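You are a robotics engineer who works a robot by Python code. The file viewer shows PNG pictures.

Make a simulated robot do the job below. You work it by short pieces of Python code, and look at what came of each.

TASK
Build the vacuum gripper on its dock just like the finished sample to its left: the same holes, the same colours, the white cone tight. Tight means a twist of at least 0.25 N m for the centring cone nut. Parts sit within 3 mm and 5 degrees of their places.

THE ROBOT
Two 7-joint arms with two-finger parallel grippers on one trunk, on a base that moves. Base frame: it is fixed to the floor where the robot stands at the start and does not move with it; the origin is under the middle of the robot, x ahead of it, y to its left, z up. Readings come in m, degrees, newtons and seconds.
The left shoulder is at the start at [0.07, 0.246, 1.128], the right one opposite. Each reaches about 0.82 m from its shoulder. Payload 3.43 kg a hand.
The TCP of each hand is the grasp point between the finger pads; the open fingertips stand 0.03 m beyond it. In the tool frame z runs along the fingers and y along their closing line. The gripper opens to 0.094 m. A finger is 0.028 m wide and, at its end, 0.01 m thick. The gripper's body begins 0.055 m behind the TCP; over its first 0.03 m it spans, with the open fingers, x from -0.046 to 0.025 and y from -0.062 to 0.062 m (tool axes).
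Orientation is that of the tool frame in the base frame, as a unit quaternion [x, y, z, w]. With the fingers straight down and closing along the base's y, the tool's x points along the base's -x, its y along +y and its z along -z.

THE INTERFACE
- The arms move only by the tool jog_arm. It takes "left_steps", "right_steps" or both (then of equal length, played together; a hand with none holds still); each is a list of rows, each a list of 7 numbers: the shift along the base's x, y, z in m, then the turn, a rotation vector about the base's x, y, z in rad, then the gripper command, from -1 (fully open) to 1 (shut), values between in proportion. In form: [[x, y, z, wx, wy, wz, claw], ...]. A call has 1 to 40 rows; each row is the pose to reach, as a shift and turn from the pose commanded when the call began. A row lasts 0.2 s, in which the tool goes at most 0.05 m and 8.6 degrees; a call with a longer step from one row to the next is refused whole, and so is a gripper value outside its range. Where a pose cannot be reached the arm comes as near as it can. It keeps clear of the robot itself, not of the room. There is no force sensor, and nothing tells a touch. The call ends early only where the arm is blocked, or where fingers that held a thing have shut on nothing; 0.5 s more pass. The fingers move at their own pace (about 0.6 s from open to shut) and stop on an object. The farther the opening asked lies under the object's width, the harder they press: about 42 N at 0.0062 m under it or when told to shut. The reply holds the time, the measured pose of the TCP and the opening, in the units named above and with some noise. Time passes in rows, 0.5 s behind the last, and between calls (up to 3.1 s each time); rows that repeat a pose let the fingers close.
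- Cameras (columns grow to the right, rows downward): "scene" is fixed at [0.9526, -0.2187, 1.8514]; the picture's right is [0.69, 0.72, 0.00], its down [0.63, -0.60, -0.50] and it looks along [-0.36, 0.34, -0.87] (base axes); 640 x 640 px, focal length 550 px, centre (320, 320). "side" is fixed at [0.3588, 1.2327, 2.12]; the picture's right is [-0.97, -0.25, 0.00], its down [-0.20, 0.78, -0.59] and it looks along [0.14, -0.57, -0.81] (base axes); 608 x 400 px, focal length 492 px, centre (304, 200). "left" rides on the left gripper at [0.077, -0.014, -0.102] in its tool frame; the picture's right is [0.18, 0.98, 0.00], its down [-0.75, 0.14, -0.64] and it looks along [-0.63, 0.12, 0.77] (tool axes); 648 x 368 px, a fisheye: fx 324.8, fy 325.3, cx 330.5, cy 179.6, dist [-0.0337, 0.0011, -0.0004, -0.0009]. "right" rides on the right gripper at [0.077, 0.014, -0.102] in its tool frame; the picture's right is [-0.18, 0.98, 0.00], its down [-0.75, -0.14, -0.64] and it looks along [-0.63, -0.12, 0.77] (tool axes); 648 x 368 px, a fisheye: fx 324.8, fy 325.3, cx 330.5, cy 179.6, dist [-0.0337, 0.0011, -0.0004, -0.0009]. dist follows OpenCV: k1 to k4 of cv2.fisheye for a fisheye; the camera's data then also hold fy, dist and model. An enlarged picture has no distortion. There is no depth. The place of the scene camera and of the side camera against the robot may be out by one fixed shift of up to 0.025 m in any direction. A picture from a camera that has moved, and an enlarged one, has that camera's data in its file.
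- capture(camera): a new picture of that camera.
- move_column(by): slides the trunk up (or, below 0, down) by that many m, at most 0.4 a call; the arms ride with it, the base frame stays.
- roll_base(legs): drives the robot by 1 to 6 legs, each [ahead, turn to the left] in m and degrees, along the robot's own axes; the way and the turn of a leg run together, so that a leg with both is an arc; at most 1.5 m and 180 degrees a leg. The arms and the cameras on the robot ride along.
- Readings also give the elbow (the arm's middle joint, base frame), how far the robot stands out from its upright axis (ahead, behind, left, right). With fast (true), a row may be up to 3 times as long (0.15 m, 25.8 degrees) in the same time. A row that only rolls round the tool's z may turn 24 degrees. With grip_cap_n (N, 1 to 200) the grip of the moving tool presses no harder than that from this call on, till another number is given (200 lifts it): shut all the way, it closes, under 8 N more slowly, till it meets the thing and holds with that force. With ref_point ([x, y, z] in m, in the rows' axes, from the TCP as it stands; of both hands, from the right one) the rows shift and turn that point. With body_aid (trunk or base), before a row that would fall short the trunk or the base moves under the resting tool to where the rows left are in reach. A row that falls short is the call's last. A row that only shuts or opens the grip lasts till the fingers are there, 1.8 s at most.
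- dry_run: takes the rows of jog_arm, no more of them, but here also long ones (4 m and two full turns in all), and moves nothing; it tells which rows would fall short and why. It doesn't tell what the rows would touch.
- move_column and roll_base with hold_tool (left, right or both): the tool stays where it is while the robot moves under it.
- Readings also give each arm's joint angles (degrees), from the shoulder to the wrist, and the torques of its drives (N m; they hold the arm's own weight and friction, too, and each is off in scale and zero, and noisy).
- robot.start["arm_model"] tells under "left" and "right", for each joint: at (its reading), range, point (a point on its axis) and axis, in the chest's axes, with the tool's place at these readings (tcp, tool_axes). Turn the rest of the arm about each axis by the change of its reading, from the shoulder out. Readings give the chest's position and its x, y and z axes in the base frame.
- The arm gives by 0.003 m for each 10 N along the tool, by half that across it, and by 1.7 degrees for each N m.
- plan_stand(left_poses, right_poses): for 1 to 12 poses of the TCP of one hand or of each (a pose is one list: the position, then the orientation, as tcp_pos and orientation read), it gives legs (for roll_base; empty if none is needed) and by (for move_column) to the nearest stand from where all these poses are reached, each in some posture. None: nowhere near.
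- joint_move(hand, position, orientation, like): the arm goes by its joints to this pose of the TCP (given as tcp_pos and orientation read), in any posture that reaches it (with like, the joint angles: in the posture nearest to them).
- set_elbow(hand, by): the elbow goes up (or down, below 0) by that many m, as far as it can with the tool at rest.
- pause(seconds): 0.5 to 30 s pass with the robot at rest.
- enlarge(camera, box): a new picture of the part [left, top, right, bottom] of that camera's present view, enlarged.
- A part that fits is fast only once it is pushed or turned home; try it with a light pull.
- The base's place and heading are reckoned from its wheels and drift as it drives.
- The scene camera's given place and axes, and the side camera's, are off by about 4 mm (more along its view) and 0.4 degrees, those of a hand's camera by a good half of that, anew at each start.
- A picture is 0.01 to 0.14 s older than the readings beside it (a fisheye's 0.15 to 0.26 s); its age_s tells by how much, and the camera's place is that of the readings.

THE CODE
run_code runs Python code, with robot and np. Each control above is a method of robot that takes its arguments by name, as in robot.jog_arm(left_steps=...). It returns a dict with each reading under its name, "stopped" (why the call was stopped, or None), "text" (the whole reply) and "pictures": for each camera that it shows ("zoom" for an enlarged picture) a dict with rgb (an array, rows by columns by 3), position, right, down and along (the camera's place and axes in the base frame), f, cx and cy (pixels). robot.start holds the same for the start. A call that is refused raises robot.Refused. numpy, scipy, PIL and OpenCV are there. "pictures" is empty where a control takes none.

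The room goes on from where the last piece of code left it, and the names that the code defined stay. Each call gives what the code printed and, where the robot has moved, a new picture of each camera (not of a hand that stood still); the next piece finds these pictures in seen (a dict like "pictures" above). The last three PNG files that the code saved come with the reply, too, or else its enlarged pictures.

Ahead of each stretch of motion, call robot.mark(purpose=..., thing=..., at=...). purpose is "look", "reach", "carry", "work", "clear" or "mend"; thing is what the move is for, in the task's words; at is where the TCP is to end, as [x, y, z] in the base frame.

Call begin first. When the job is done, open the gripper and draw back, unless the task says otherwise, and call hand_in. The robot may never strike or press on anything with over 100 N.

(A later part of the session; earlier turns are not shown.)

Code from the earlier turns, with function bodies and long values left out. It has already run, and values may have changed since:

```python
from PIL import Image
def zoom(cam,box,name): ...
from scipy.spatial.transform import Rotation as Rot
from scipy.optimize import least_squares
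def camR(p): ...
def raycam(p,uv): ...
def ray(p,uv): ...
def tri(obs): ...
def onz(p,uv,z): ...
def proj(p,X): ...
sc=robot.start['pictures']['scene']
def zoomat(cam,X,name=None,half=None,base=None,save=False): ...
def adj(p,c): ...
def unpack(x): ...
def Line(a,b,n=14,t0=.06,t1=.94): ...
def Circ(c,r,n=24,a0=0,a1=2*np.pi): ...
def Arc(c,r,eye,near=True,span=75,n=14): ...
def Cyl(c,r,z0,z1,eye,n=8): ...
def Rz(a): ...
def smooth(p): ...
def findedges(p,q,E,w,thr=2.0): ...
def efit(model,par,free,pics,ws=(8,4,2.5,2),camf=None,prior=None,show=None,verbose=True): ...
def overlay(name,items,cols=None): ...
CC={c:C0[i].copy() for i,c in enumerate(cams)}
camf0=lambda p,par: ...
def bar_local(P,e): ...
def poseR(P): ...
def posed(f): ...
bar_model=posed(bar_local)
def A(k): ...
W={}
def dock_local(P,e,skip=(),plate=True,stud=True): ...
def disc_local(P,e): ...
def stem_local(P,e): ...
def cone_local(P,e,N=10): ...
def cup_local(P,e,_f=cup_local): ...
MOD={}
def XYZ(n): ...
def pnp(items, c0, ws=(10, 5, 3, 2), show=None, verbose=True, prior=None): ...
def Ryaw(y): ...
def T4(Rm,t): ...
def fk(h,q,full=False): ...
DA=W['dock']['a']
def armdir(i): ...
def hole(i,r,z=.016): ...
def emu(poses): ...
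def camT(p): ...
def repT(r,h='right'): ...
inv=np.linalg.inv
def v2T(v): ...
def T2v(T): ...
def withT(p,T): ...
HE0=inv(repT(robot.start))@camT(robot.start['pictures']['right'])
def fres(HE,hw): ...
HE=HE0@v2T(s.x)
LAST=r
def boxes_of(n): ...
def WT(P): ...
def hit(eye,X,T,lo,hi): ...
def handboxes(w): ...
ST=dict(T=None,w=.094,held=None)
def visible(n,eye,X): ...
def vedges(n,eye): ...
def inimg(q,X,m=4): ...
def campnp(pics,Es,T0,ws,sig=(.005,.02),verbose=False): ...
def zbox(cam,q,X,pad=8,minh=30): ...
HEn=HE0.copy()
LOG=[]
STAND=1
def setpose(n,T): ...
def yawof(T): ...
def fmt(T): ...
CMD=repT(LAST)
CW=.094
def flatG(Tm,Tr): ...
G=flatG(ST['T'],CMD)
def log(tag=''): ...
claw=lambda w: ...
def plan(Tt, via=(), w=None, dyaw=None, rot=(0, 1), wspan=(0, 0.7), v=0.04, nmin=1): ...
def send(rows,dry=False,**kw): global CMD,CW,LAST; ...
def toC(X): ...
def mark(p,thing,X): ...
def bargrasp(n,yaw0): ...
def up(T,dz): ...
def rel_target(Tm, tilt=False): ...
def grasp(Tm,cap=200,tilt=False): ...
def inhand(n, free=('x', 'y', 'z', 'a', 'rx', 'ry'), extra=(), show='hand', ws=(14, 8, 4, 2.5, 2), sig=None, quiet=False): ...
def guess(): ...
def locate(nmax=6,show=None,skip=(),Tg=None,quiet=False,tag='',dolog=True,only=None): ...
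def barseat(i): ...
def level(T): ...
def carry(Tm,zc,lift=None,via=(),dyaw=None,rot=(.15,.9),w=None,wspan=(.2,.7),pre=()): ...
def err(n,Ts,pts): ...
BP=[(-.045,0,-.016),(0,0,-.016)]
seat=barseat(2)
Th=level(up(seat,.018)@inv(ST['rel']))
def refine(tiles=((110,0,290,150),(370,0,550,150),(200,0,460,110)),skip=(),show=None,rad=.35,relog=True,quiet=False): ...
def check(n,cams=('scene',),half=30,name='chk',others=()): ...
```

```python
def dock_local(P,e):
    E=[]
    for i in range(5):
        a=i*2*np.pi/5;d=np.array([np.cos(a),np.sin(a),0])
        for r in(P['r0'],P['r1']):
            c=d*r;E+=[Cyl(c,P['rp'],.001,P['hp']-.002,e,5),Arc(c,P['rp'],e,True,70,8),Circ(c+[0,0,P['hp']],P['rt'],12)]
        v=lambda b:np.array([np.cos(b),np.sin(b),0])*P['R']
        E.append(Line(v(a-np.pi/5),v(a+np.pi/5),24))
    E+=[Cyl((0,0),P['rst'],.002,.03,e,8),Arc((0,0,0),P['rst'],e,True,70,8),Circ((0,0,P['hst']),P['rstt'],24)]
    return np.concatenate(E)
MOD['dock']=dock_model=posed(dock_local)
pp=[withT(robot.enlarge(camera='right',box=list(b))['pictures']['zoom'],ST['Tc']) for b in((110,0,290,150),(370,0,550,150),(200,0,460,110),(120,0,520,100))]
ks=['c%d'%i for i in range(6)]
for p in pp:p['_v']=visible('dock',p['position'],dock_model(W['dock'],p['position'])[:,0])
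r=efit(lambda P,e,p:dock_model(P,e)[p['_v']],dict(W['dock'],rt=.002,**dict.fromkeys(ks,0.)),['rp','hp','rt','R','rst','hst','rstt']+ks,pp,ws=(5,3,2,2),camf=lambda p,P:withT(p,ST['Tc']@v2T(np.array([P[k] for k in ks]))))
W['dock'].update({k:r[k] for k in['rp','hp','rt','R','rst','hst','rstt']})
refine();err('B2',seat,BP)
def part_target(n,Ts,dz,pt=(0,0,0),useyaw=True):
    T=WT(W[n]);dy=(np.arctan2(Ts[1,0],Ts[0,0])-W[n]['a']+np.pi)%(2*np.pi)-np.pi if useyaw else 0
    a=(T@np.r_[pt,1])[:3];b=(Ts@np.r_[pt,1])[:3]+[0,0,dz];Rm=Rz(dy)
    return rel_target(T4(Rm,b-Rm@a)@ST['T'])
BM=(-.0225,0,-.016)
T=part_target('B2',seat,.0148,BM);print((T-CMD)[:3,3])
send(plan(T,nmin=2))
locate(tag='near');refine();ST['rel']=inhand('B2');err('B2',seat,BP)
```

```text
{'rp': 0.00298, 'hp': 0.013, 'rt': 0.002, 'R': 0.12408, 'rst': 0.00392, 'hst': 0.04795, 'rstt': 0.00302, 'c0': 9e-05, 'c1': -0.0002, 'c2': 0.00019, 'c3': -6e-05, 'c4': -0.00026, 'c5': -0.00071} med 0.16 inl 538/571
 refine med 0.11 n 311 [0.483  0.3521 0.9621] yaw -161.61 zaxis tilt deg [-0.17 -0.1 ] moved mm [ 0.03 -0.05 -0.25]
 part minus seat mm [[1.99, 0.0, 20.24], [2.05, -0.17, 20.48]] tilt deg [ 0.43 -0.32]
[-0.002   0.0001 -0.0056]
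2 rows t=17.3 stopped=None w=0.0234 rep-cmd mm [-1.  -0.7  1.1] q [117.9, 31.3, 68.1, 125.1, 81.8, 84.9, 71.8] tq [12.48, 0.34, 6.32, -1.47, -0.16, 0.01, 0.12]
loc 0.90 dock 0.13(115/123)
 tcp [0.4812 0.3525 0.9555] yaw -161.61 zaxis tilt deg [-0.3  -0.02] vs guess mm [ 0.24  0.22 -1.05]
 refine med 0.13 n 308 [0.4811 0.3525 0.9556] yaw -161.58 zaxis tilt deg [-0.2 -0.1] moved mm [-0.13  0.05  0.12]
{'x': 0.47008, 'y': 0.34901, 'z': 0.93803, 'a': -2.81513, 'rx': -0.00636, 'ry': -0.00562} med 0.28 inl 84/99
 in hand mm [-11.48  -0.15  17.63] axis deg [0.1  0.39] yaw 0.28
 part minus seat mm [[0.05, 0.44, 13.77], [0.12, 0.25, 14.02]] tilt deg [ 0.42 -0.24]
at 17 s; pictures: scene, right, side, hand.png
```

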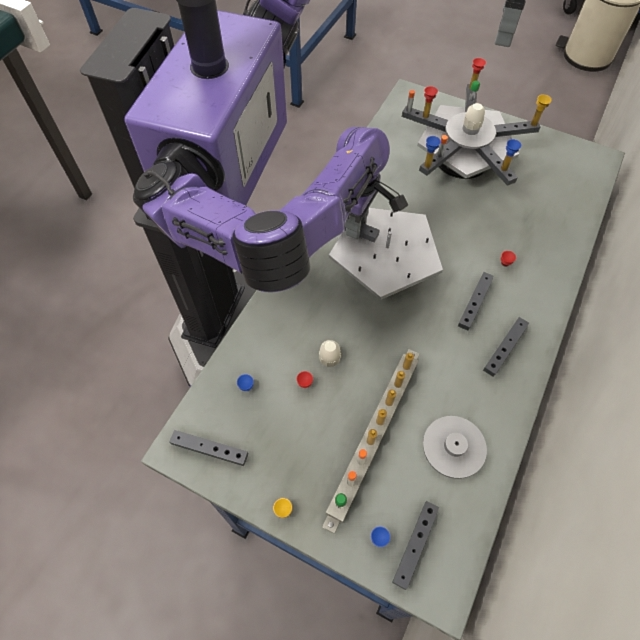

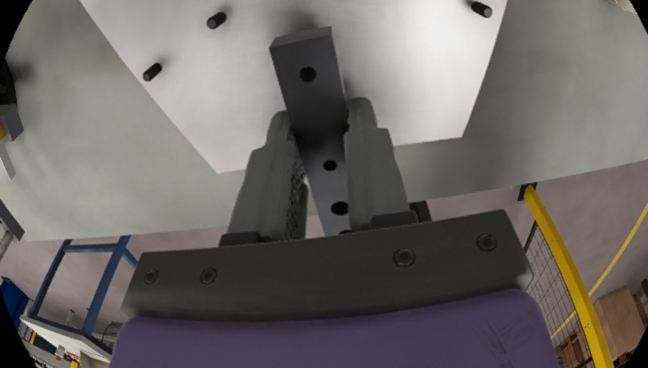

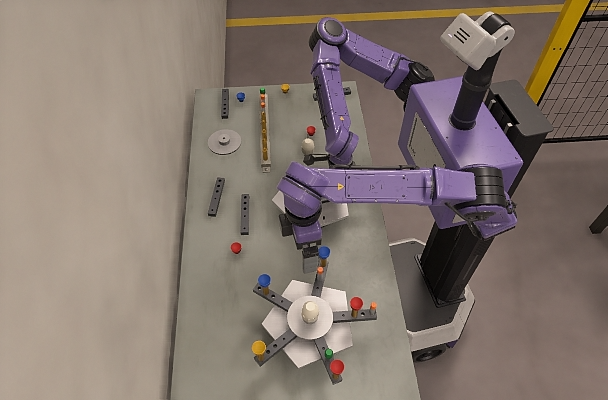

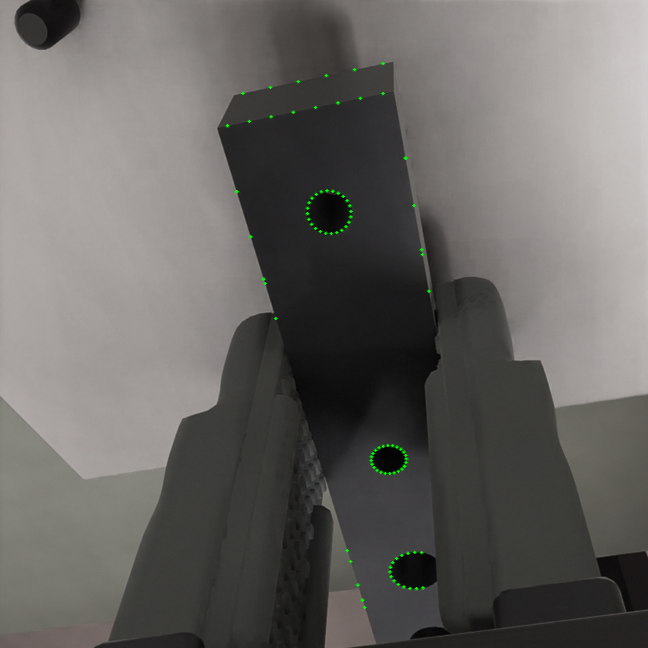

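```python
def press(n,Ts,over,pt=(0,0,0),useyaw=True,step=.005,lat=1.):
    T=part_target(n,Ts,-over,pt,useyaw);d=(T-CMD)[:3,3];rv=Rot.from_matrix(T[:3,:3]@CMD[:3,:3].T).as_rotvec()
    k=max(2,int(np.ceil(-d[2]/step)));zs=np.r_[max(d[2]/k,-.0015),np.linspace(0,d[2],k+1)[1:]]
    return send([[d[0]*lat,d[1]*lat,z,*rv,claw(CW)] for z in zs])
def dz(d,n=1): return send([[0,0,d*(k+1)/n,0,0,0,claw(CW)] for k in range(n)])
def atseat(n,Ts,h=0.): 
    T=guess();T[:3,3]+=Ts[:3,3]+[0,0,h]-(T@ST['rel'])[:3,3];return T
mark('work','first arm of the vacuum gripper',CMD[:3,3]-[0,0,.014])
press('B2',seat,.004,BM)
locate(tag='pressed',Tg=atseat('B2',seat,.001));refine();ST['rel']=inhand('B2');err('B2',seat,BP)
```

```text
5 rows t=18.7 stopped=None w=0.0234 rep-cmd mm [-1.2 -1.1  5. ] q [116.5, 30.8, 66.9, 125.3, 80.0, 83.3, 73.8] tq [9.02, -0.49, 2.85, 0.71, 0.31, 0.13, 0.16]
loc 0.92 dock 0.14(123/130)
 tcp [0.4811 0.3523 0.9413] yaw -162.22 zaxis tilt deg [0.05 0.07] vs guess mm [ 0.27 -0.02 -1.27]
 refine med 0.17 n 302 [0.481  0.3523 0.9414] yaw -162.19 zaxis tilt deg [0.14 0.  ] moved mm [-0.1   0.03  0.08]
{'x': 0.47006, 'y': 0.34893, 'z': 0.9237, 'a': -2.82586, 'rx': -0.00878, 'ry': 0.00191} med 0.33 inl 85/97
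 in hand mm [-11.52  -0.16  17.68] axis deg [0.03 0.55] yaw 0.28
 part minus seat mm [[0.28, -0.03, -0.23], [0.19, 0.24, -0.31]] tilt deg [ 0.05 -0.51]
at 19 s; pictures: scene, right, side, hand.png
```

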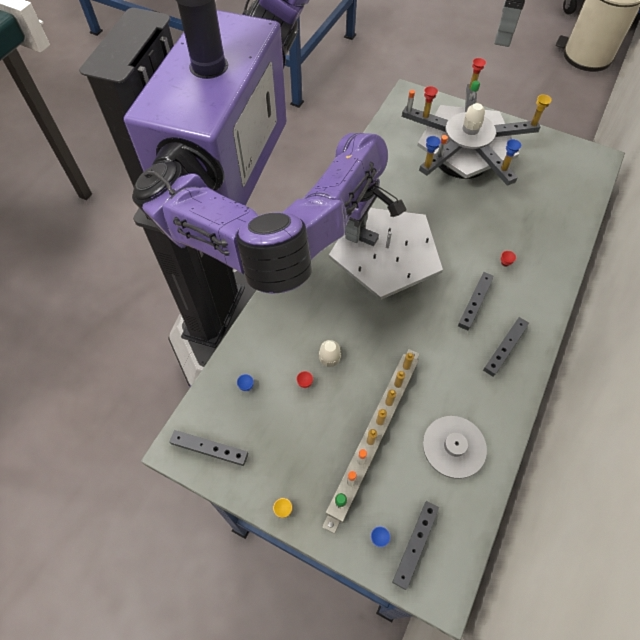

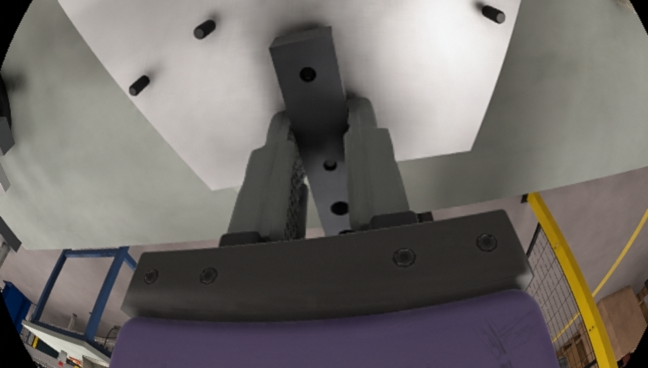

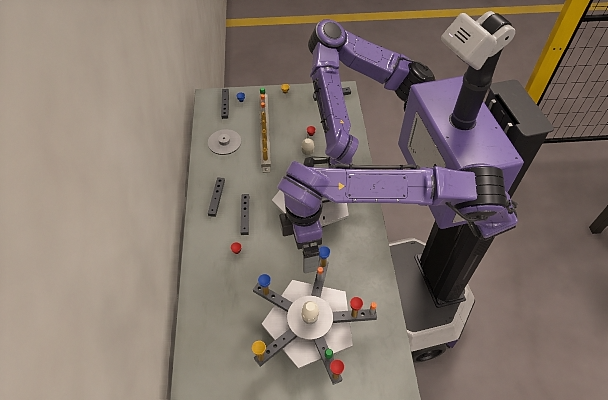

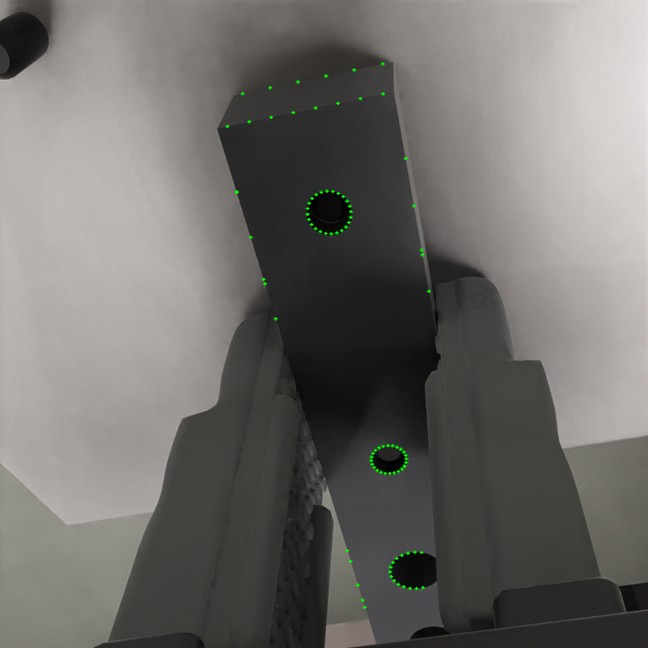

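```python
def force(r=None,ref=None):
    r=r or LAST;T,pts,ax=fk('right',r['right_joint angles'],True);J=np.cross(ax,T[:3,3]+T[:3,2]*.03-pts)
    f=np.linalg.lstsq(J,np.array(r['right_joint torques'])-np.array(ref),rcond=None)[0]
    return np.array(r['chest axes']).T@f
ref=[12.48,.34,6.32,-1.47,-.16,.01,.12];print('press force',force(ref=ref))
dz(.0058,2)
locate(tag='pull',Tg=atseat('B2',seat,.001));refine();ST['rel']=inhand('B2');err('B2',seat,BP);print(force(ref=ref))
```

```text
press force [ -1.6337  -2.3699 -10.2109]
2 rows t=19.3 stopped=None w=0.0234 rep-cmd mm [-1.1 -1.1 -0.7] q [116.6, 30.9, 67.0, 125.3, 80.2, 83.4, 73.6] tq [12.29, 1.12, 6.38, -1.62, -0.02, 0.18, 0.06]
loc 0.92 dock 0.14(123/130)
 tcp [0.4811 0.3523 0.9413] yaw -162.18 zaxis tilt deg [0.05 0.06] vs guess mm [ 0.27  0.08 -1.4 ]
 refine med 0.16 n 302 [0.481  0.3523 0.9414] yaw -162.16 zaxis tilt deg [ 0.13 -0.  ] moved mm [-0.09  0.02  0.09]
{'x': 0.47, 'y': 0.34892, 'z': 0.92367, 'a': -2.82524, 'rx': -0.01046, 'ry': 0.00108} med 0.32 inl 83/96
 in hand mm [-11.55  -0.17  17.71] axis deg [0.06 0.64] yaw 0.29
 part minus seat mm [[0.19, 0.01, -0.29], [0.11, 0.25, -0.34]] tilt deg [ 0.13 -0.59]
[ 0.7653 -1.1131  0.6596]
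at 19 s; pictures: scene, side, hand.png
```

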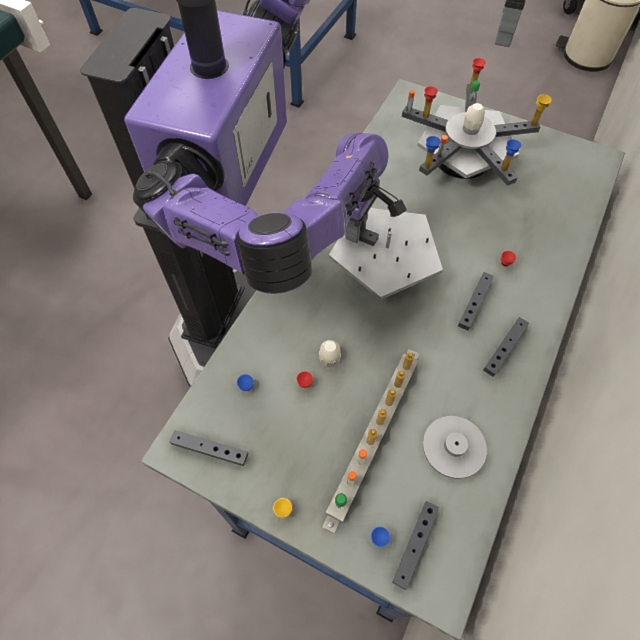

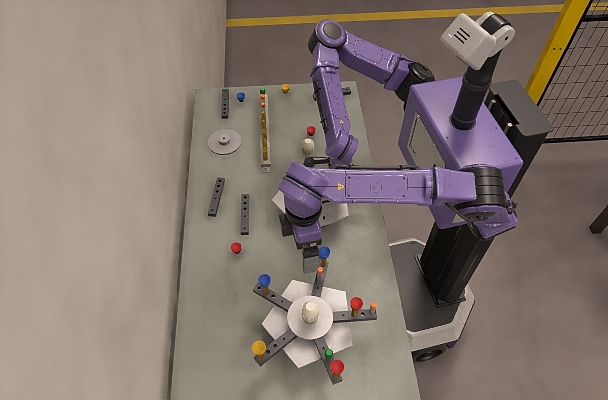

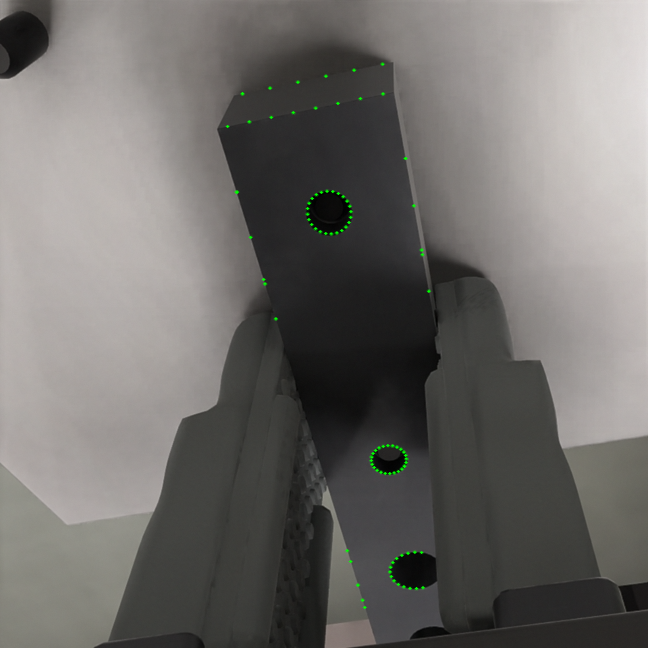

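```python
dz(.0012,1)
locate(tag='pull',Tg=atseat('B2',seat,.0));refine();ST['rel']=inhand('B2',show=None);err('B2',seat,BP);print(force(ref=ref))
Image.new('RGB',(8,8)).save('none.png')
```

```text
1 rows t=19.9 stopped=None w=0.0234 rep-cmd mm [-0.8 -0.5  0.9] q [116.6, 31.0, 67.1, 125.2, 80.5, 83.6, 73.3] tq [13.58, 1.22, 6.74, -1.59, -0.09, 0.16, 0.03]
loc 0.92 dock 0.14(123/130)
 tcp [0.4813 0.3523 0.9417] yaw -162.10 zaxis tilt deg [-0.25 -0.02] vs guess mm [ 0.44  0.08 -0.09]
 refine med 0.15 n 301 [0.4812 0.3523 0.9417] yaw -162.07 zaxis tilt deg [-0.2  -0.08] moved mm [-0.07  0.05  0.09]
{'x': 0.47012, 'y': 0.34892, 'z': 0.92405, 'a': -2.8237, 'rx': -0.01272, 'ry': -0.0054} med 0.26 inl 79/95
 in hand mm [-11.55  -0.17  17.73] axis deg [0.1  0.74] yaw 0.29
 part minus seat mm [[0.19, 0.08, -0.2], [0.13, 0.26, 0.04]] tilt deg [ 0.52 -0.6 ]
[ 1.0606 -2.1538  3.8576]
at 20 s; pictures: scene, side, none.png
```

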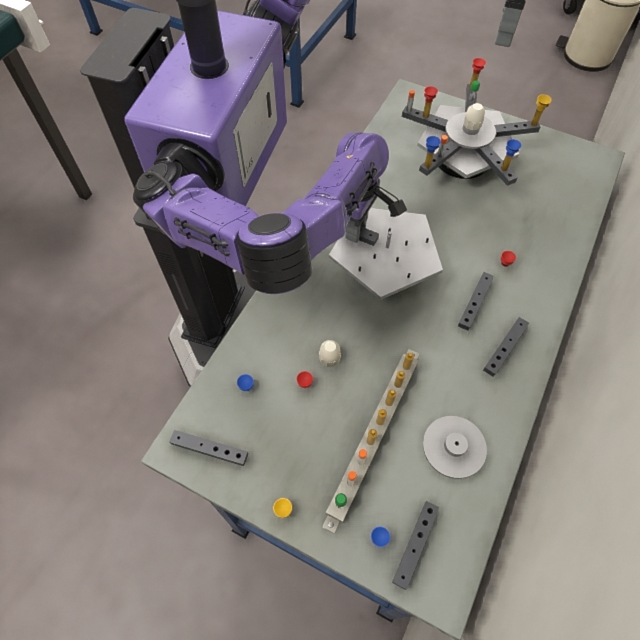

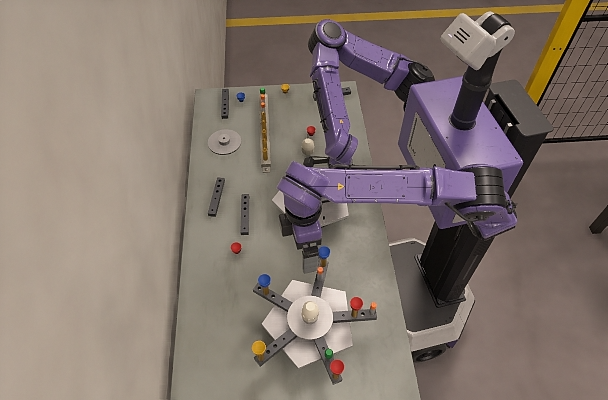

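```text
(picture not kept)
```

```python
def calib(verbose=True):
    global HE,G
    L=[l for l in LOG if l['tag'] not in('pressed','pull','turn')];st=sorted({l['stand'] for l in L})
    def GG(x,s):
        g=x[7+4*st.index(s):][:4];c=np.array([.6,.2,0]);return T4(Rz(g[3]),c-Rz(g[3])@c+g[:3])
    def res(x):
        H=HE0@v2T(x[:6]);r=[fres(H,x[6])/1.5,x[:3]/.002,x[3:6]/.003,[(x[6]-.014)/.001]]
        for l in L:
            A_=l['Tc']@inv(H);B_=GG(x,l['stand'])@l['cmd'];r+=[(A_-B_)[:3,3]/.0006,Rot.from_matrix(A_[:3,:3]@B_[:3,:3].T).as_rotvec()/.002]
        return np.concatenate(r)
    s=least_squares(res,np.r_[np.zeros(6),.014,np.zeros(4*len(st))],x_scale=1e-3,loss='soft_l1')
    H=HE0@v2T(s.x[:6])
    if ST['held']: ST['rel']=H@inv(HE)@ST['rel']
    HE=H;G=GG(s.x,STAND);ST['T']=ST['Tc']@inv(HE)
    if verbose:
        print('calib',s.x)
        for l,e in list(zip(L,s.fun[15:].reshape(-1,6)))[-8:]: print('  ',l['tag'],(e[:3]*.6).round(2),np.degrees(e[3:]*.002).round(2))
calib()
def release(n,Ts,w,back=0.):
    send([[0,0,back,0,0,0,claw(CW)],[0,0,back,0,0,0,claw(w)]] if back else [[0,0,0,0,0,0,claw(w)]]);ST['held']=None;setpose(n,Ts)
def noimg(): Image.new('RGB',(8,8)).save('none.png')
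Tg=bargrasp('B1',-150)
mark('clear','first arm of the vacuum gripper',CMD[:3,3]);release('B2',seat,.044,-.0025)
mark('reach','second arm of the vacuum gripper',toC(Tg[:3,3]))
carry(up(Tg,.03),.99,lift=1.04,via=[(.66,.17,1.03)])
locate(tag='pre');print(fmt(up(Tg,.03)))
r=efit(bar_model,W['B2'],['x','y','a'],[zoomat('scene',XYZ('B2'))],camf=camf0,ws=(4,2),show='chk');print(XYZ('B2'),W['B2']['a'])
```

```text
calib [ 0.0014 -0.0018  0.0007 -0.001   0.0003  0.0002  0.014  -0.0001  0.003   0.0011  0.005 ]
   start [-1.45  0.09 -0.33] [ 0.06 -0.03 -0.1 ]
    [ 0.23  0.77 -0.63] [ 0.19 -0.05  0.02]
   grasp [-0.09 -0.63 -0.56] [ 0.14 -0.01  0.11]
   hover [ 0.18 -0.21  2.37] [ 0.01  0.11 -0.2 ]
   near [0.28 0.07 1.44] [0.02 0.14 0.06]
2 rows t=20.5 stopped=None w=0.0433 rep-cmd mm [-0.  -0.3  0. ] q [116.4, 30.9, 67.0, 125.2, 80.3, 83.4, 73.4] tq [12.31, 0.15, 5.94, -1.33, -0.11, 0.03, 0.09]
20 rows t=25.1 stopped=None w=0.0433 rep-cmd mm [-1.4  0.1  2.4] q [117.0, 142.2, 74.1, 125.5, 26.9, 129.2, -63.2] tq [-1.52, -4.75, 5.98, 2.91, -0.15, -0.02, 0.12]
loc 0.94 B1 0.47(103/132) blue1 0.16(78/78)
 tcp [ 0.5815 -0.1707  0.9042] yaw -150.73 zaxis tilt deg [ 0.07 -0.06] vs guess mm [ 0.48 -0.23  4.24]
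[ 0.5805 -0.1707  0.9015] yaw -150.74 zaxis tilt deg [0. 0.]
{'x': 0.47007, 'y': 0.34889, 'a': -2.81776} med 0.13 inl 207/207
[0.4698 0.3488 0.924 ] -2.8196237669048188
at 25 s; pictures: scene, right, side, chk.png
```

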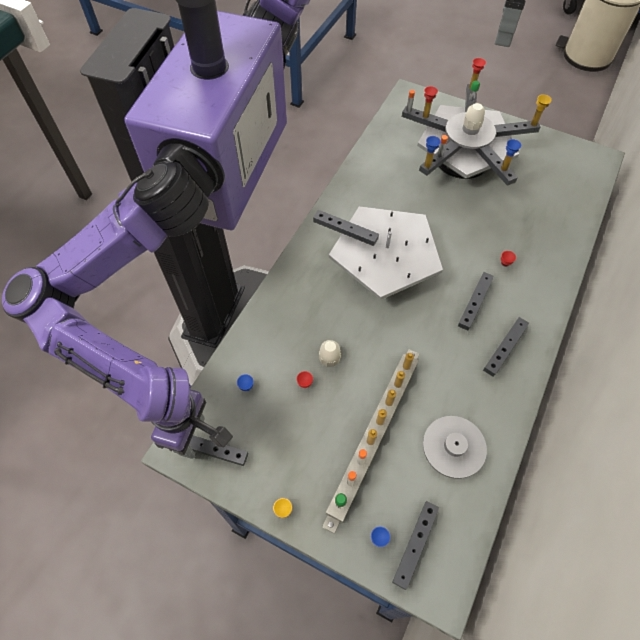

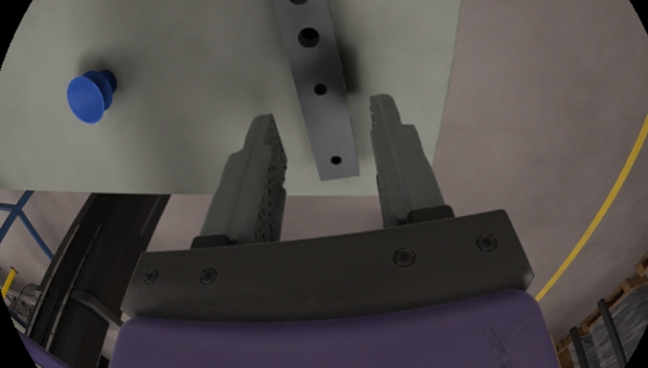

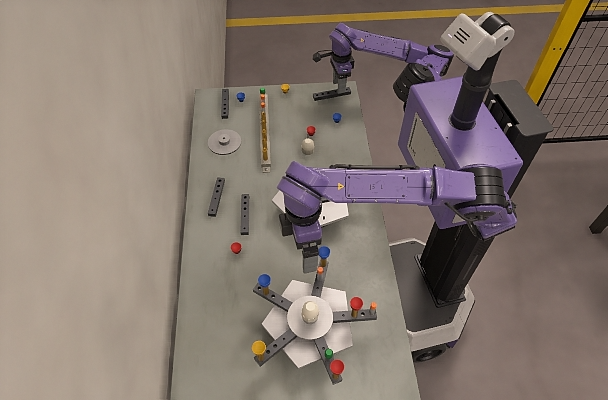

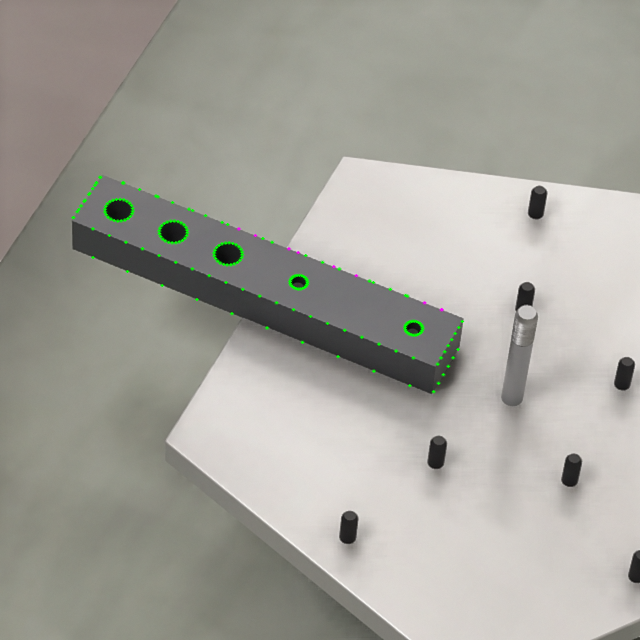

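```python
import inspect
def calib(verbose=True):
    global HE,G
    L=[l for l in LOG if l['tag'] not in('pressed','pull','turn')];st=sorted({l['stand'] for l in L})
    def GG(x,s):
        g=x[8+3*st.index(s):][:3];c=np.array([.6,.2,0]);return T4(Rz(g[2]),c-Rz(g[2])@c+[g[0],g[1],x[7]])
    def res(x):
        H=HE0@v2T(x[:6]);r=[fres(H,x[6])/1.5,x[:3]/.002,x[3:6]/.003,[(x[6]-.014)/.001]]
        for l in L:
            A_=l['Tc']@inv(H);B_=GG(x,l['stand'])@l['cmd'];r+=[(A_-B_)[:3,3]/[.0006,.0006,.0006 if l['tag'] in('grasp','start') else .006],Rot.from_matrix(A_[:3,:3]@B_[:3,:3].T).as_rotvec()/.002]
        return np.concatenate(r)
    s=least_squares(res,np.r_[np.zeros(6),.014,0,np.zeros(3*len(st))],x_scale=1e-3,loss='soft_l1')
    H=HE0@v2T(s.x[:6])
    if ST['held']: ST['rel']=H@inv(HE)@ST['rel']
    HE=H;G=GG(s.x,STAND);ST['T']=ST['Tc']@inv(HE)
    if verbose:
        print('calib',s.x)
        for l,e in list(zip(L,s.fun[15:].reshape(-1,6)))[-8:]: print('  ',l['tag'],((l['Tc']@inv(HE)-GG(s.x,l['stand'])@l['cmd'])[:3,3]*1000).round(2),np.degrees(e[3:]*.002).round(2))
def plan(Tt,via=(),w=None,dyaw=None,rot=(0,1),wspan=(0,.7),v=.04,nmin=1):
    P=np.array([CMD[:3,3],*via,Tt[:3,3]])
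    for _ in range(4 if len(P)>2 else 0):
        Q=np.stack([.75*P[:-1]+.25*P[1:],.25*P[:-1]+.75*P[1:]],1).reshape(-1,3);P=np.vstack([P[0],Q[1:-1],P[-1]])
    L=np.r_[0,np.cumsum(np.linalg.norm(np.diff(P,axis=0),axis=1)+1e-9)];u=np.linspace(0,1,401)
    pos=lambda u:np.stack([np.interp(u*L[-1],L,P[:,k]) for k in range(3)],-1)
    d0=(yawof(Tt)-yawof(CMD)+180)%360-180
    dy=d0 if dyaw is None else d0+360*np.round((dyaw-d0)/360)
    rest=Rot.from_matrix(Tt[:3,:3]@(Rz(np.radians(dy))@CMD[:3,:3]).T).as_rotvec()
    fr=lambda u:np.clip((u-rot[0])/(rot[1]-rot[0]),0,1)
    c=np.r_[0,np.cumsum(np.maximum(np.diff(u)*L[-1]/v,np.diff(fr(u))*np.hypot(dy,np.degrees(np.linalg.norm(rest)))/8.))]
    n=nmin
    while True:
        k=np.arange(n);sp=np.minimum(np.minimum(1,.4+.35*k),np.interp(n-1-k,[0,1,2,3],[.12,.4,.75,1]))
        if sp.sum()>=c[-1]:break
        n+=1
    U=np.interp(np.cumsum(sp)/sp.sum()*c[-1],c,u);w1=CW if w is None else w
    return [list(pos(x)-CMD[:3,3])+list((Rot.from_rotvec(rest*fr(x))*Rot.from_rotvec([0,0,np.radians(dy)*fr(x)])).as_rotvec())+[claw(CW+(w1-CW)*np.clip((x-wspan[0])/(wspan[1]-wspan[0]),0,1))] for x in U]
def rel_target(Tm,tilt=False):
    Rg=G[:3,:3];T=CMD.copy();T[:3,3]+=Rg.T@(Tm[:3,3]-ST['T'][:3,3]);T[2,3]=Tm[2,3]-G[2,3]
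    dR=Rg.T@Tm[:3,:3]@ST['T'][:3,:3].T@Rg if tilt else Rz(np.radians(yawof(Tm)-yawof(ST['T'])))
    T[:3,:3]=dR@CMD[:3,:3];return T
def grasp(Tm,cap=200,tilt=False):
    T=rel_target(Tm,tilt);d=CMD[2,3]-T[2,3]
    rows=plan(T,via=[T[:3,3]+[0,0,d*.6]],rot=(0,.5),v=.03);rows.append(rows[-1][:6]+[1])
    return send(rows,grip_cap_n=cap,dry=True)
def took(n,w,**kw):
    assert abs(LAST['right_width']-w)<.003,'width'
    locate(skip=[n],tag='grasp');ST['rel']=inhand(n,show=None,**kw);ST['held']=n
grasp(Tg);took('B1',.0235);calib(False)
seat=barseat(0);Th=level(up(seat,.0165)@inv(ST['rel']))
mark('carry','second arm of the vacuum gripper',toC(up(Th,-.0165)[:3,3]))
carry(Th,1.02,lift=.99,via=[(.69,.15,1.02)])
locate(tag='hover');refine();ST['rel']=inhand('B1');err('B1',seat,BP);calib()
```

```text
5 rows t=26.7 stopped=None w=0.0234 rep-cmd mm [-0.1 -1.7  1.6] q [120.0, 144.5, 68.3, 124.4, 24.2, 125.4, -62.6] tq [-1.95, -5.13, 6.15, 3.37, -0.02, 0.03, 0.06]
loc 1.00 blue1 0.10(71/71)
 tcp [ 0.5807 -0.171   0.8719] yaw -150.71 zaxis tilt deg [ 0.26 -0.05] vs guess mm [ 0.18 -0.29 -2.27]
{'x': 0.5921, 'y': -0.16455, 'z': 0.85385, 'a': 0.51303, 'rx': 0.00923, 'ry': -0.00119} med 0.35 inl 104/118
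 in hand mm [13.01 -0.08 18.12] axis deg [0.13 0.7 ] yaw -179.9
22 rows t=28.2 stopped=stopped in row 5 (right hand): the held thing left the tool; the commanded pose is now the measured one w=0.0000 rep-cmd mm [   0.9 -556.4   25.2] q [113.4, 130.9, 85.4, 128.7, 30.3, 142.5, -60.0] tq [0.27, -4.98, 5.9, 1.39, 0.01, 0.18, 0.11]
time_s: 28.2
left_tcp_pos: [0.4924, 0.7239, 1.2379]
left_orientation: [-0.243, 0.97, 0.0, 0.001]
left_width: 0.0939
left_joint angles: [154.9, 17.0, 21.0, 65.2, 15.5, -117.0, 50.1]
left_joint torques: [16.65, -2.25, 2.71, -6.11, 0.33, -0.1, 0.21]
left_elbow: [0.1799, 0.6153, 1.3694]
right_tcp_pos: [0.5945, -0.125, 0.9829]
right_orientation: [0.966, 0.259, -0.002, 0.001]
right_width: 0.0
right_joint angles: [113.4, 130.9, 85.4, 128.7, 30.3, 142.5, -60.0]
right_joint torques: [0.27, -4.98, 5.9, 1.39, 0.01, 0.18, 0.11]
right_elbow: [0.2963, -0.2346, 1.0592]
right joints allow a turn about the tool's z of: [250.0, -130.0]
trunk travel left (down, up): [-0.709, 0.131]
robot x, y, heading: [0.141, 0.2334, 28.0]
stands out: [0.601, 0.272, 0.389, 0.584]
chest position: [0.1422, 0.2303, 1.1292]
chest axes: [[0.8822, 0.4709, 0.0001], [-0.4709, 0.8822, 0.0002], [0.0, -0.0002, 1.0]]
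stopped in row 5 (right hand): the held thing left the tool; the commanded pose is now the measured one
Traceback (most recent call last):
  File "code31", line 52, in <module>
    carry(Th,1.02,lift=.99,via=[(.69,.15,1.02)])
    ~~~~~^^^^^^^^^^^^^^^^^^^^^^^^^^^^^^^^^^^^^^^
  File "code24", line 8, in carry
    return send(rows,dry=True)
  File "code21", line 37, in send
    if r['stopped']: print(r['text']);raise RuntimeError('stopped')
                                      ^^^^^^^^^^^^^^^^^^^^^^^^^^^^^
RuntimeError: stopped
at 28 s; pictures: scene, right, side, 271_zoom.png, 272_zoom.png
```

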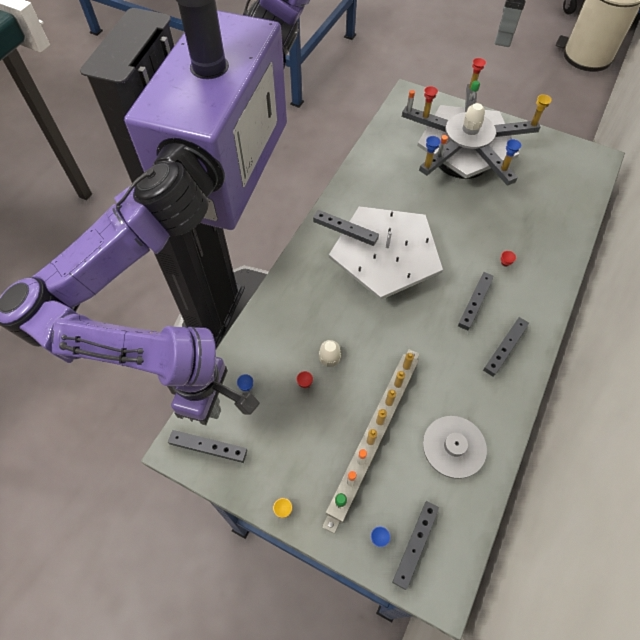

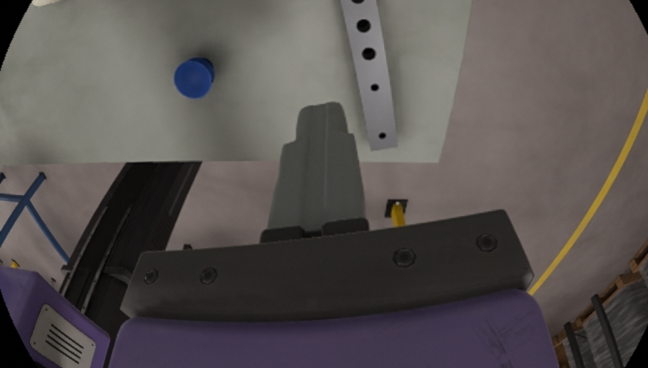

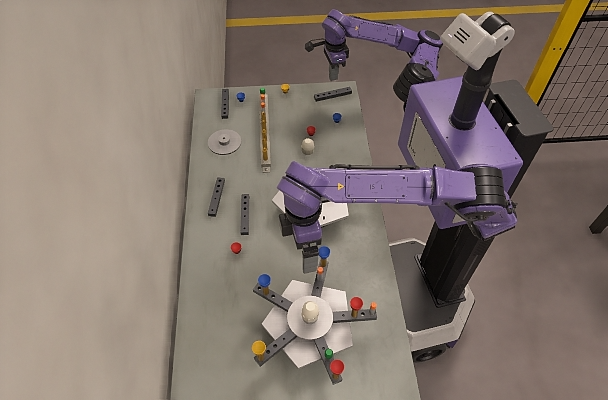

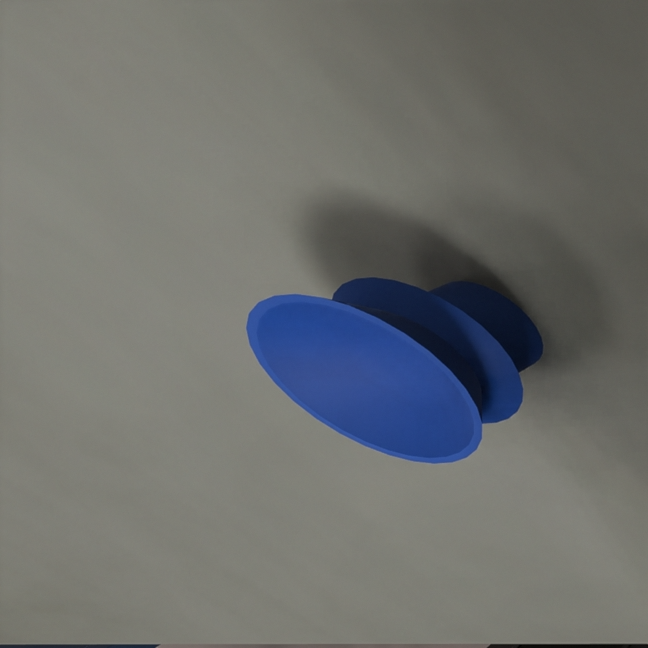

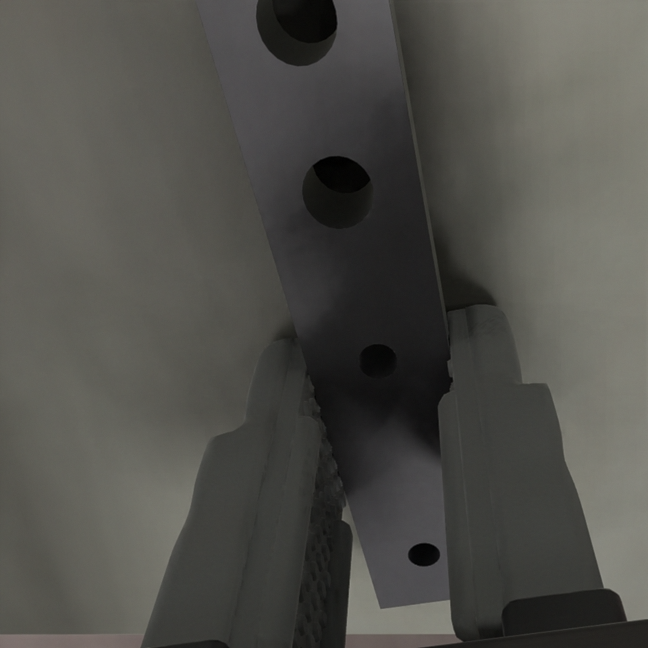

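```python
ST['held']=None;W['B1'].update(x=.5919,y=-.1643,z=.854,a=np.radians(29.26),rx=0.,ry=0.)
CMD=repT(LAST);CW=0.;STAND+=1
pp=[zoomat('scene',XYZ('B1')),zoomat('side',XYZ('B1'))]
c=onz(adj(sc,CC['scene']),(177.5,437.5),.854);d=onz(adj(sc,CC['scene']),(237,453),.854);u=(d-c)/np.linalg.norm(d-c);o=c+u*.045
r=efit(bar_model,dict(W['B1'],x=o[0],y=o[1],a=np.arctan2(u[1],u[0])),['x','y','a'],pp,camf=camf0,ws=(10,5,3,2),show='chk');W['B1'].update({k:r[k] for k in'xya'})
locate(Tg=G@CMD,tag='start')
tip=ST['T'][:3,3]-[0,0,.02]
a=[robot.enlarge(camera='right',box=[270,90,370,190])['pictures']['zoom'],zoomat('side',tip,half=16),zoomat('scene',tip,half=25)]
lt=(G@np.r_[LAST['left_tcp_pos'],1])[:3]
a+=[zoomat('side',lt-[0,0,.01],half=40),zoomat('scene',lt+[.02,-.04,-.01],half=25),robot.enlarge(camera='left',box=[400,115,490,215])['pictures']['zoom']]
overlay('m1',[(p,None) for p in a])
```

```text
{'x': 0.58833, 'y': -0.16444, 'a': 0.55568} med 0.08 inl 398/401
loc 0.91 B1 0.35(152/152) blue1 0.23(68/68)
 tcp [ 0.5965 -0.1227  0.9813] yaw -149.83 zaxis tilt deg [-0.44 -0.4 ] vs guess mm [-0.14 -0.66 -2.44]
at 28 s; pictures: chk.png, m1.png
```

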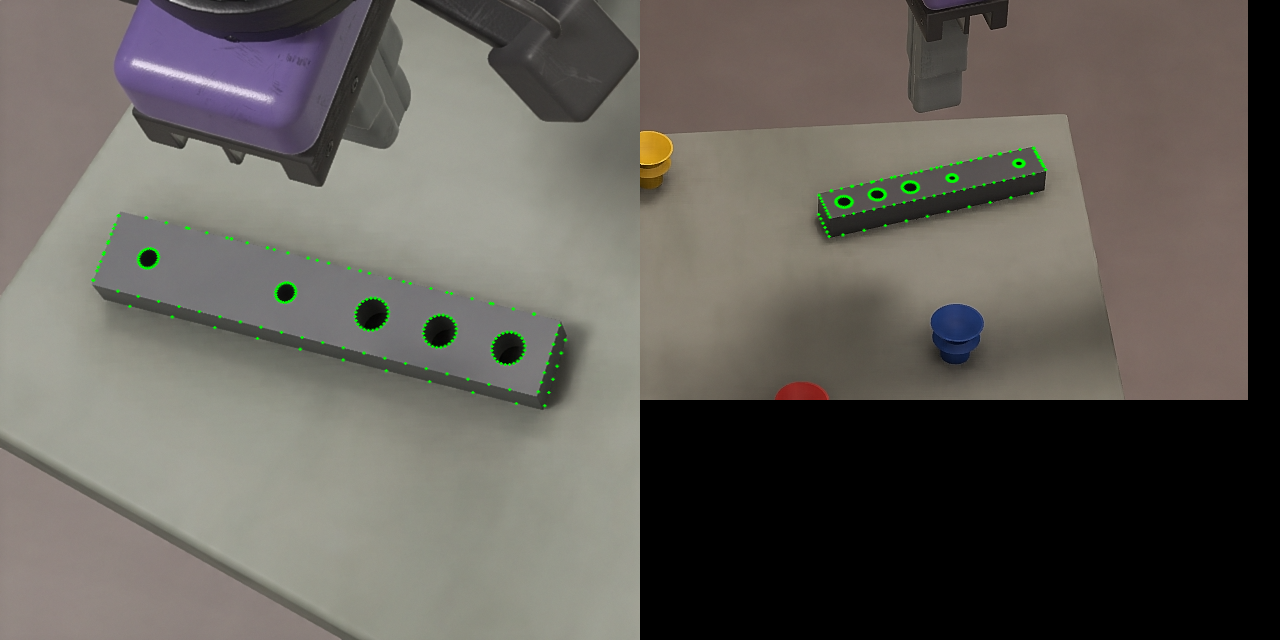

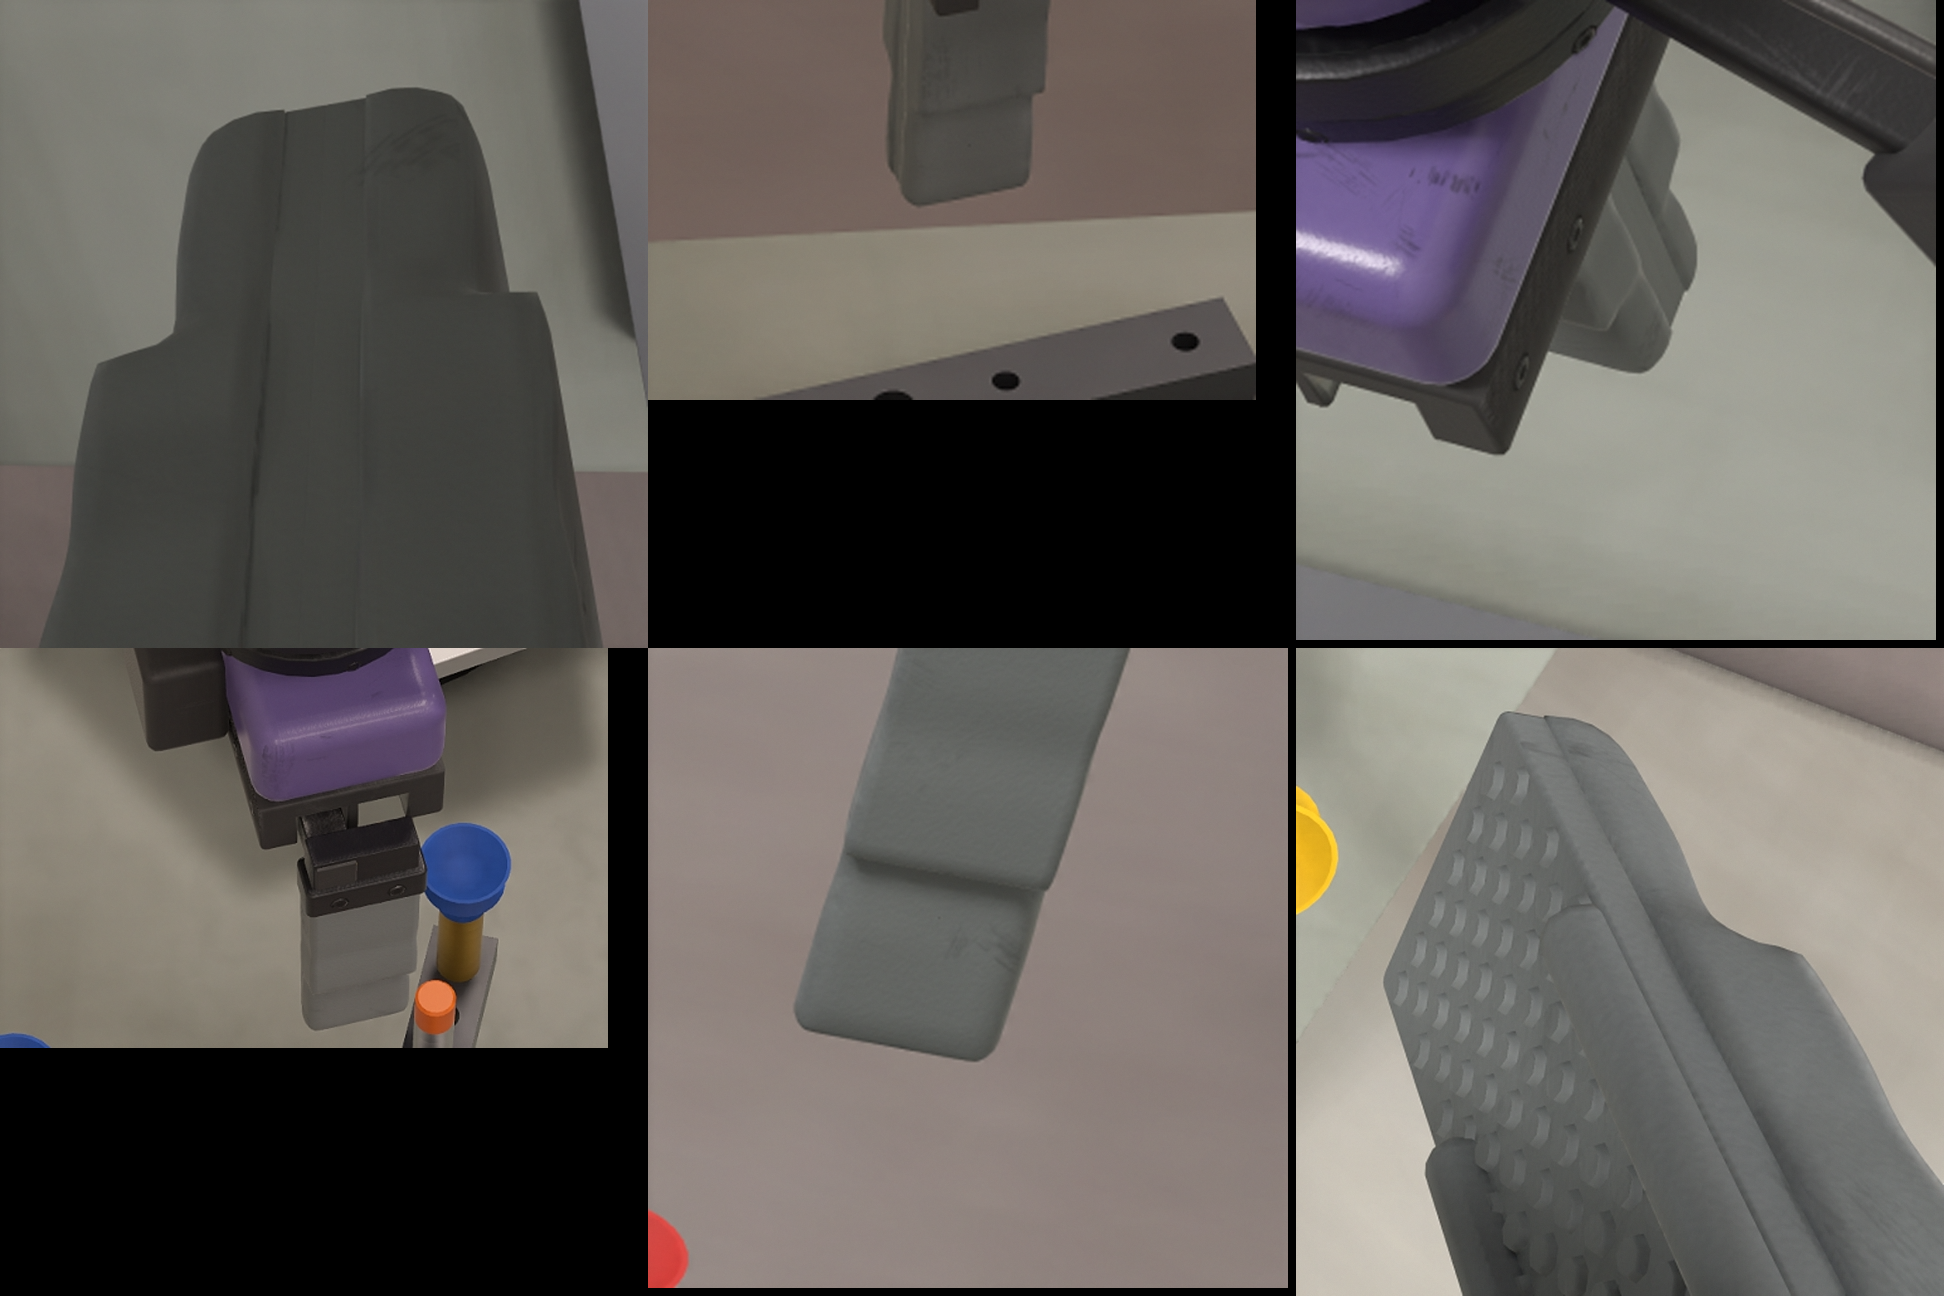

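```python
LOG.pop()
CMD[:3,:3]=Rot.from_matrix([CMD[:3,:3],(ST['Crep']@inv(HEn))[:3,:3]]).mean().as_matrix();CMD[:3,3]=(CMD[:3,3]+(ST['Crep']@inv(HEn))[:3,3])/2;print(fmt(CMD),fmt(ST['Crep']@inv(HEn)))
def bargrasp(n,yaw0):
    a=W[n]['a'];y=np.degrees(a);y+=180*np.round((yaw0-y)/180)
    return T4(Ryaw(y),XYZ(n)+Rz(a)@[-.002,0,-.016+.0015+.03])
Tg=bargrasp('B1',-150)
mark('mend','second arm of the vacuum gripper',toC(Tg[:3,3]))
T=inv(G)@up(Tg,.03)
send(plan(T,via=[T[:3,3]+[0,0,.05]],w=.044,wspan=(0,.5)),dry=True)
locate(Tg=G@CMD,tag='pre');print(fmt(up(Tg,.03)))
grasp(Tg);took('B1',.0235);inhand('B1')
```

```text
[ 0.5937 -0.1258  0.9822] yaw -149.94 zaxis tilt deg [-0.25 -0.15] [ 0.5928 -0.1266  0.9815] yaw -149.89 zaxis tilt deg [-0.32 -0.14]
6 rows t=29.9 stopped=None w=0.0439 rep-cmd mm [-0.   0.6 -0.5] q [116.8, 141.2, 72.8, 125.4, 27.9, 127.2, -62.8] tq [-1.21, -4.82, 6.11, 2.84, -0.16, -0.02, 0.09]
loc 0.94 B1 0.46(141/159) blue1 0.13(78/78)
 tcp [ 0.5861 -0.1643  0.9003] yaw -148.55 zaxis tilt deg [ 0.16 -0.06] vs guess mm [-0.58  1.23  0.76]
[ 0.5866 -0.1655  0.8995] yaw -148.16 zaxis tilt deg [0. 0.]
5 rows t=31.9 stopped=None w=0.0235 rep-cmd mm [-1.1  0.7  1.5] q [118.5, 142.3, 67.6, 124.0, 26.8, 122.7, -61.8] tq [-1.88, -5.57, 5.78, 2.35, -0.26, -0.16, 0.08]
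loc 1.00 blue1 0.12(78/78)
 tcp [ 0.5867 -0.165   0.8705] yaw -148.15 zaxis tilt deg [ 0.14 -0.08] vs guess mm [0.02 0.55 0.23]
{'x': 0.58796, 'y': -0.16399, 'z': 0.8545, 'a': 0.55046, 'rx': -0.00491, 'ry': -0.0046} med 0.29 inl 99/112
 in hand mm [ 1.6  -0.16 16.  ] axis deg [-0.19 -0.14] yaw 179.69
{'x': 0.58796, 'y': -0.16398, 'z': 0.85451, 'a': 0.55029, 'rx': -0.00719, 'ry': -0.00426} med 0.34 inl 105/114
 in hand mm [ 1.6  -0.18 15.98] axis deg [-0.17 -0.27] yaw 179.68
at 32 s; pictures: scene, right, side, hand.png
```

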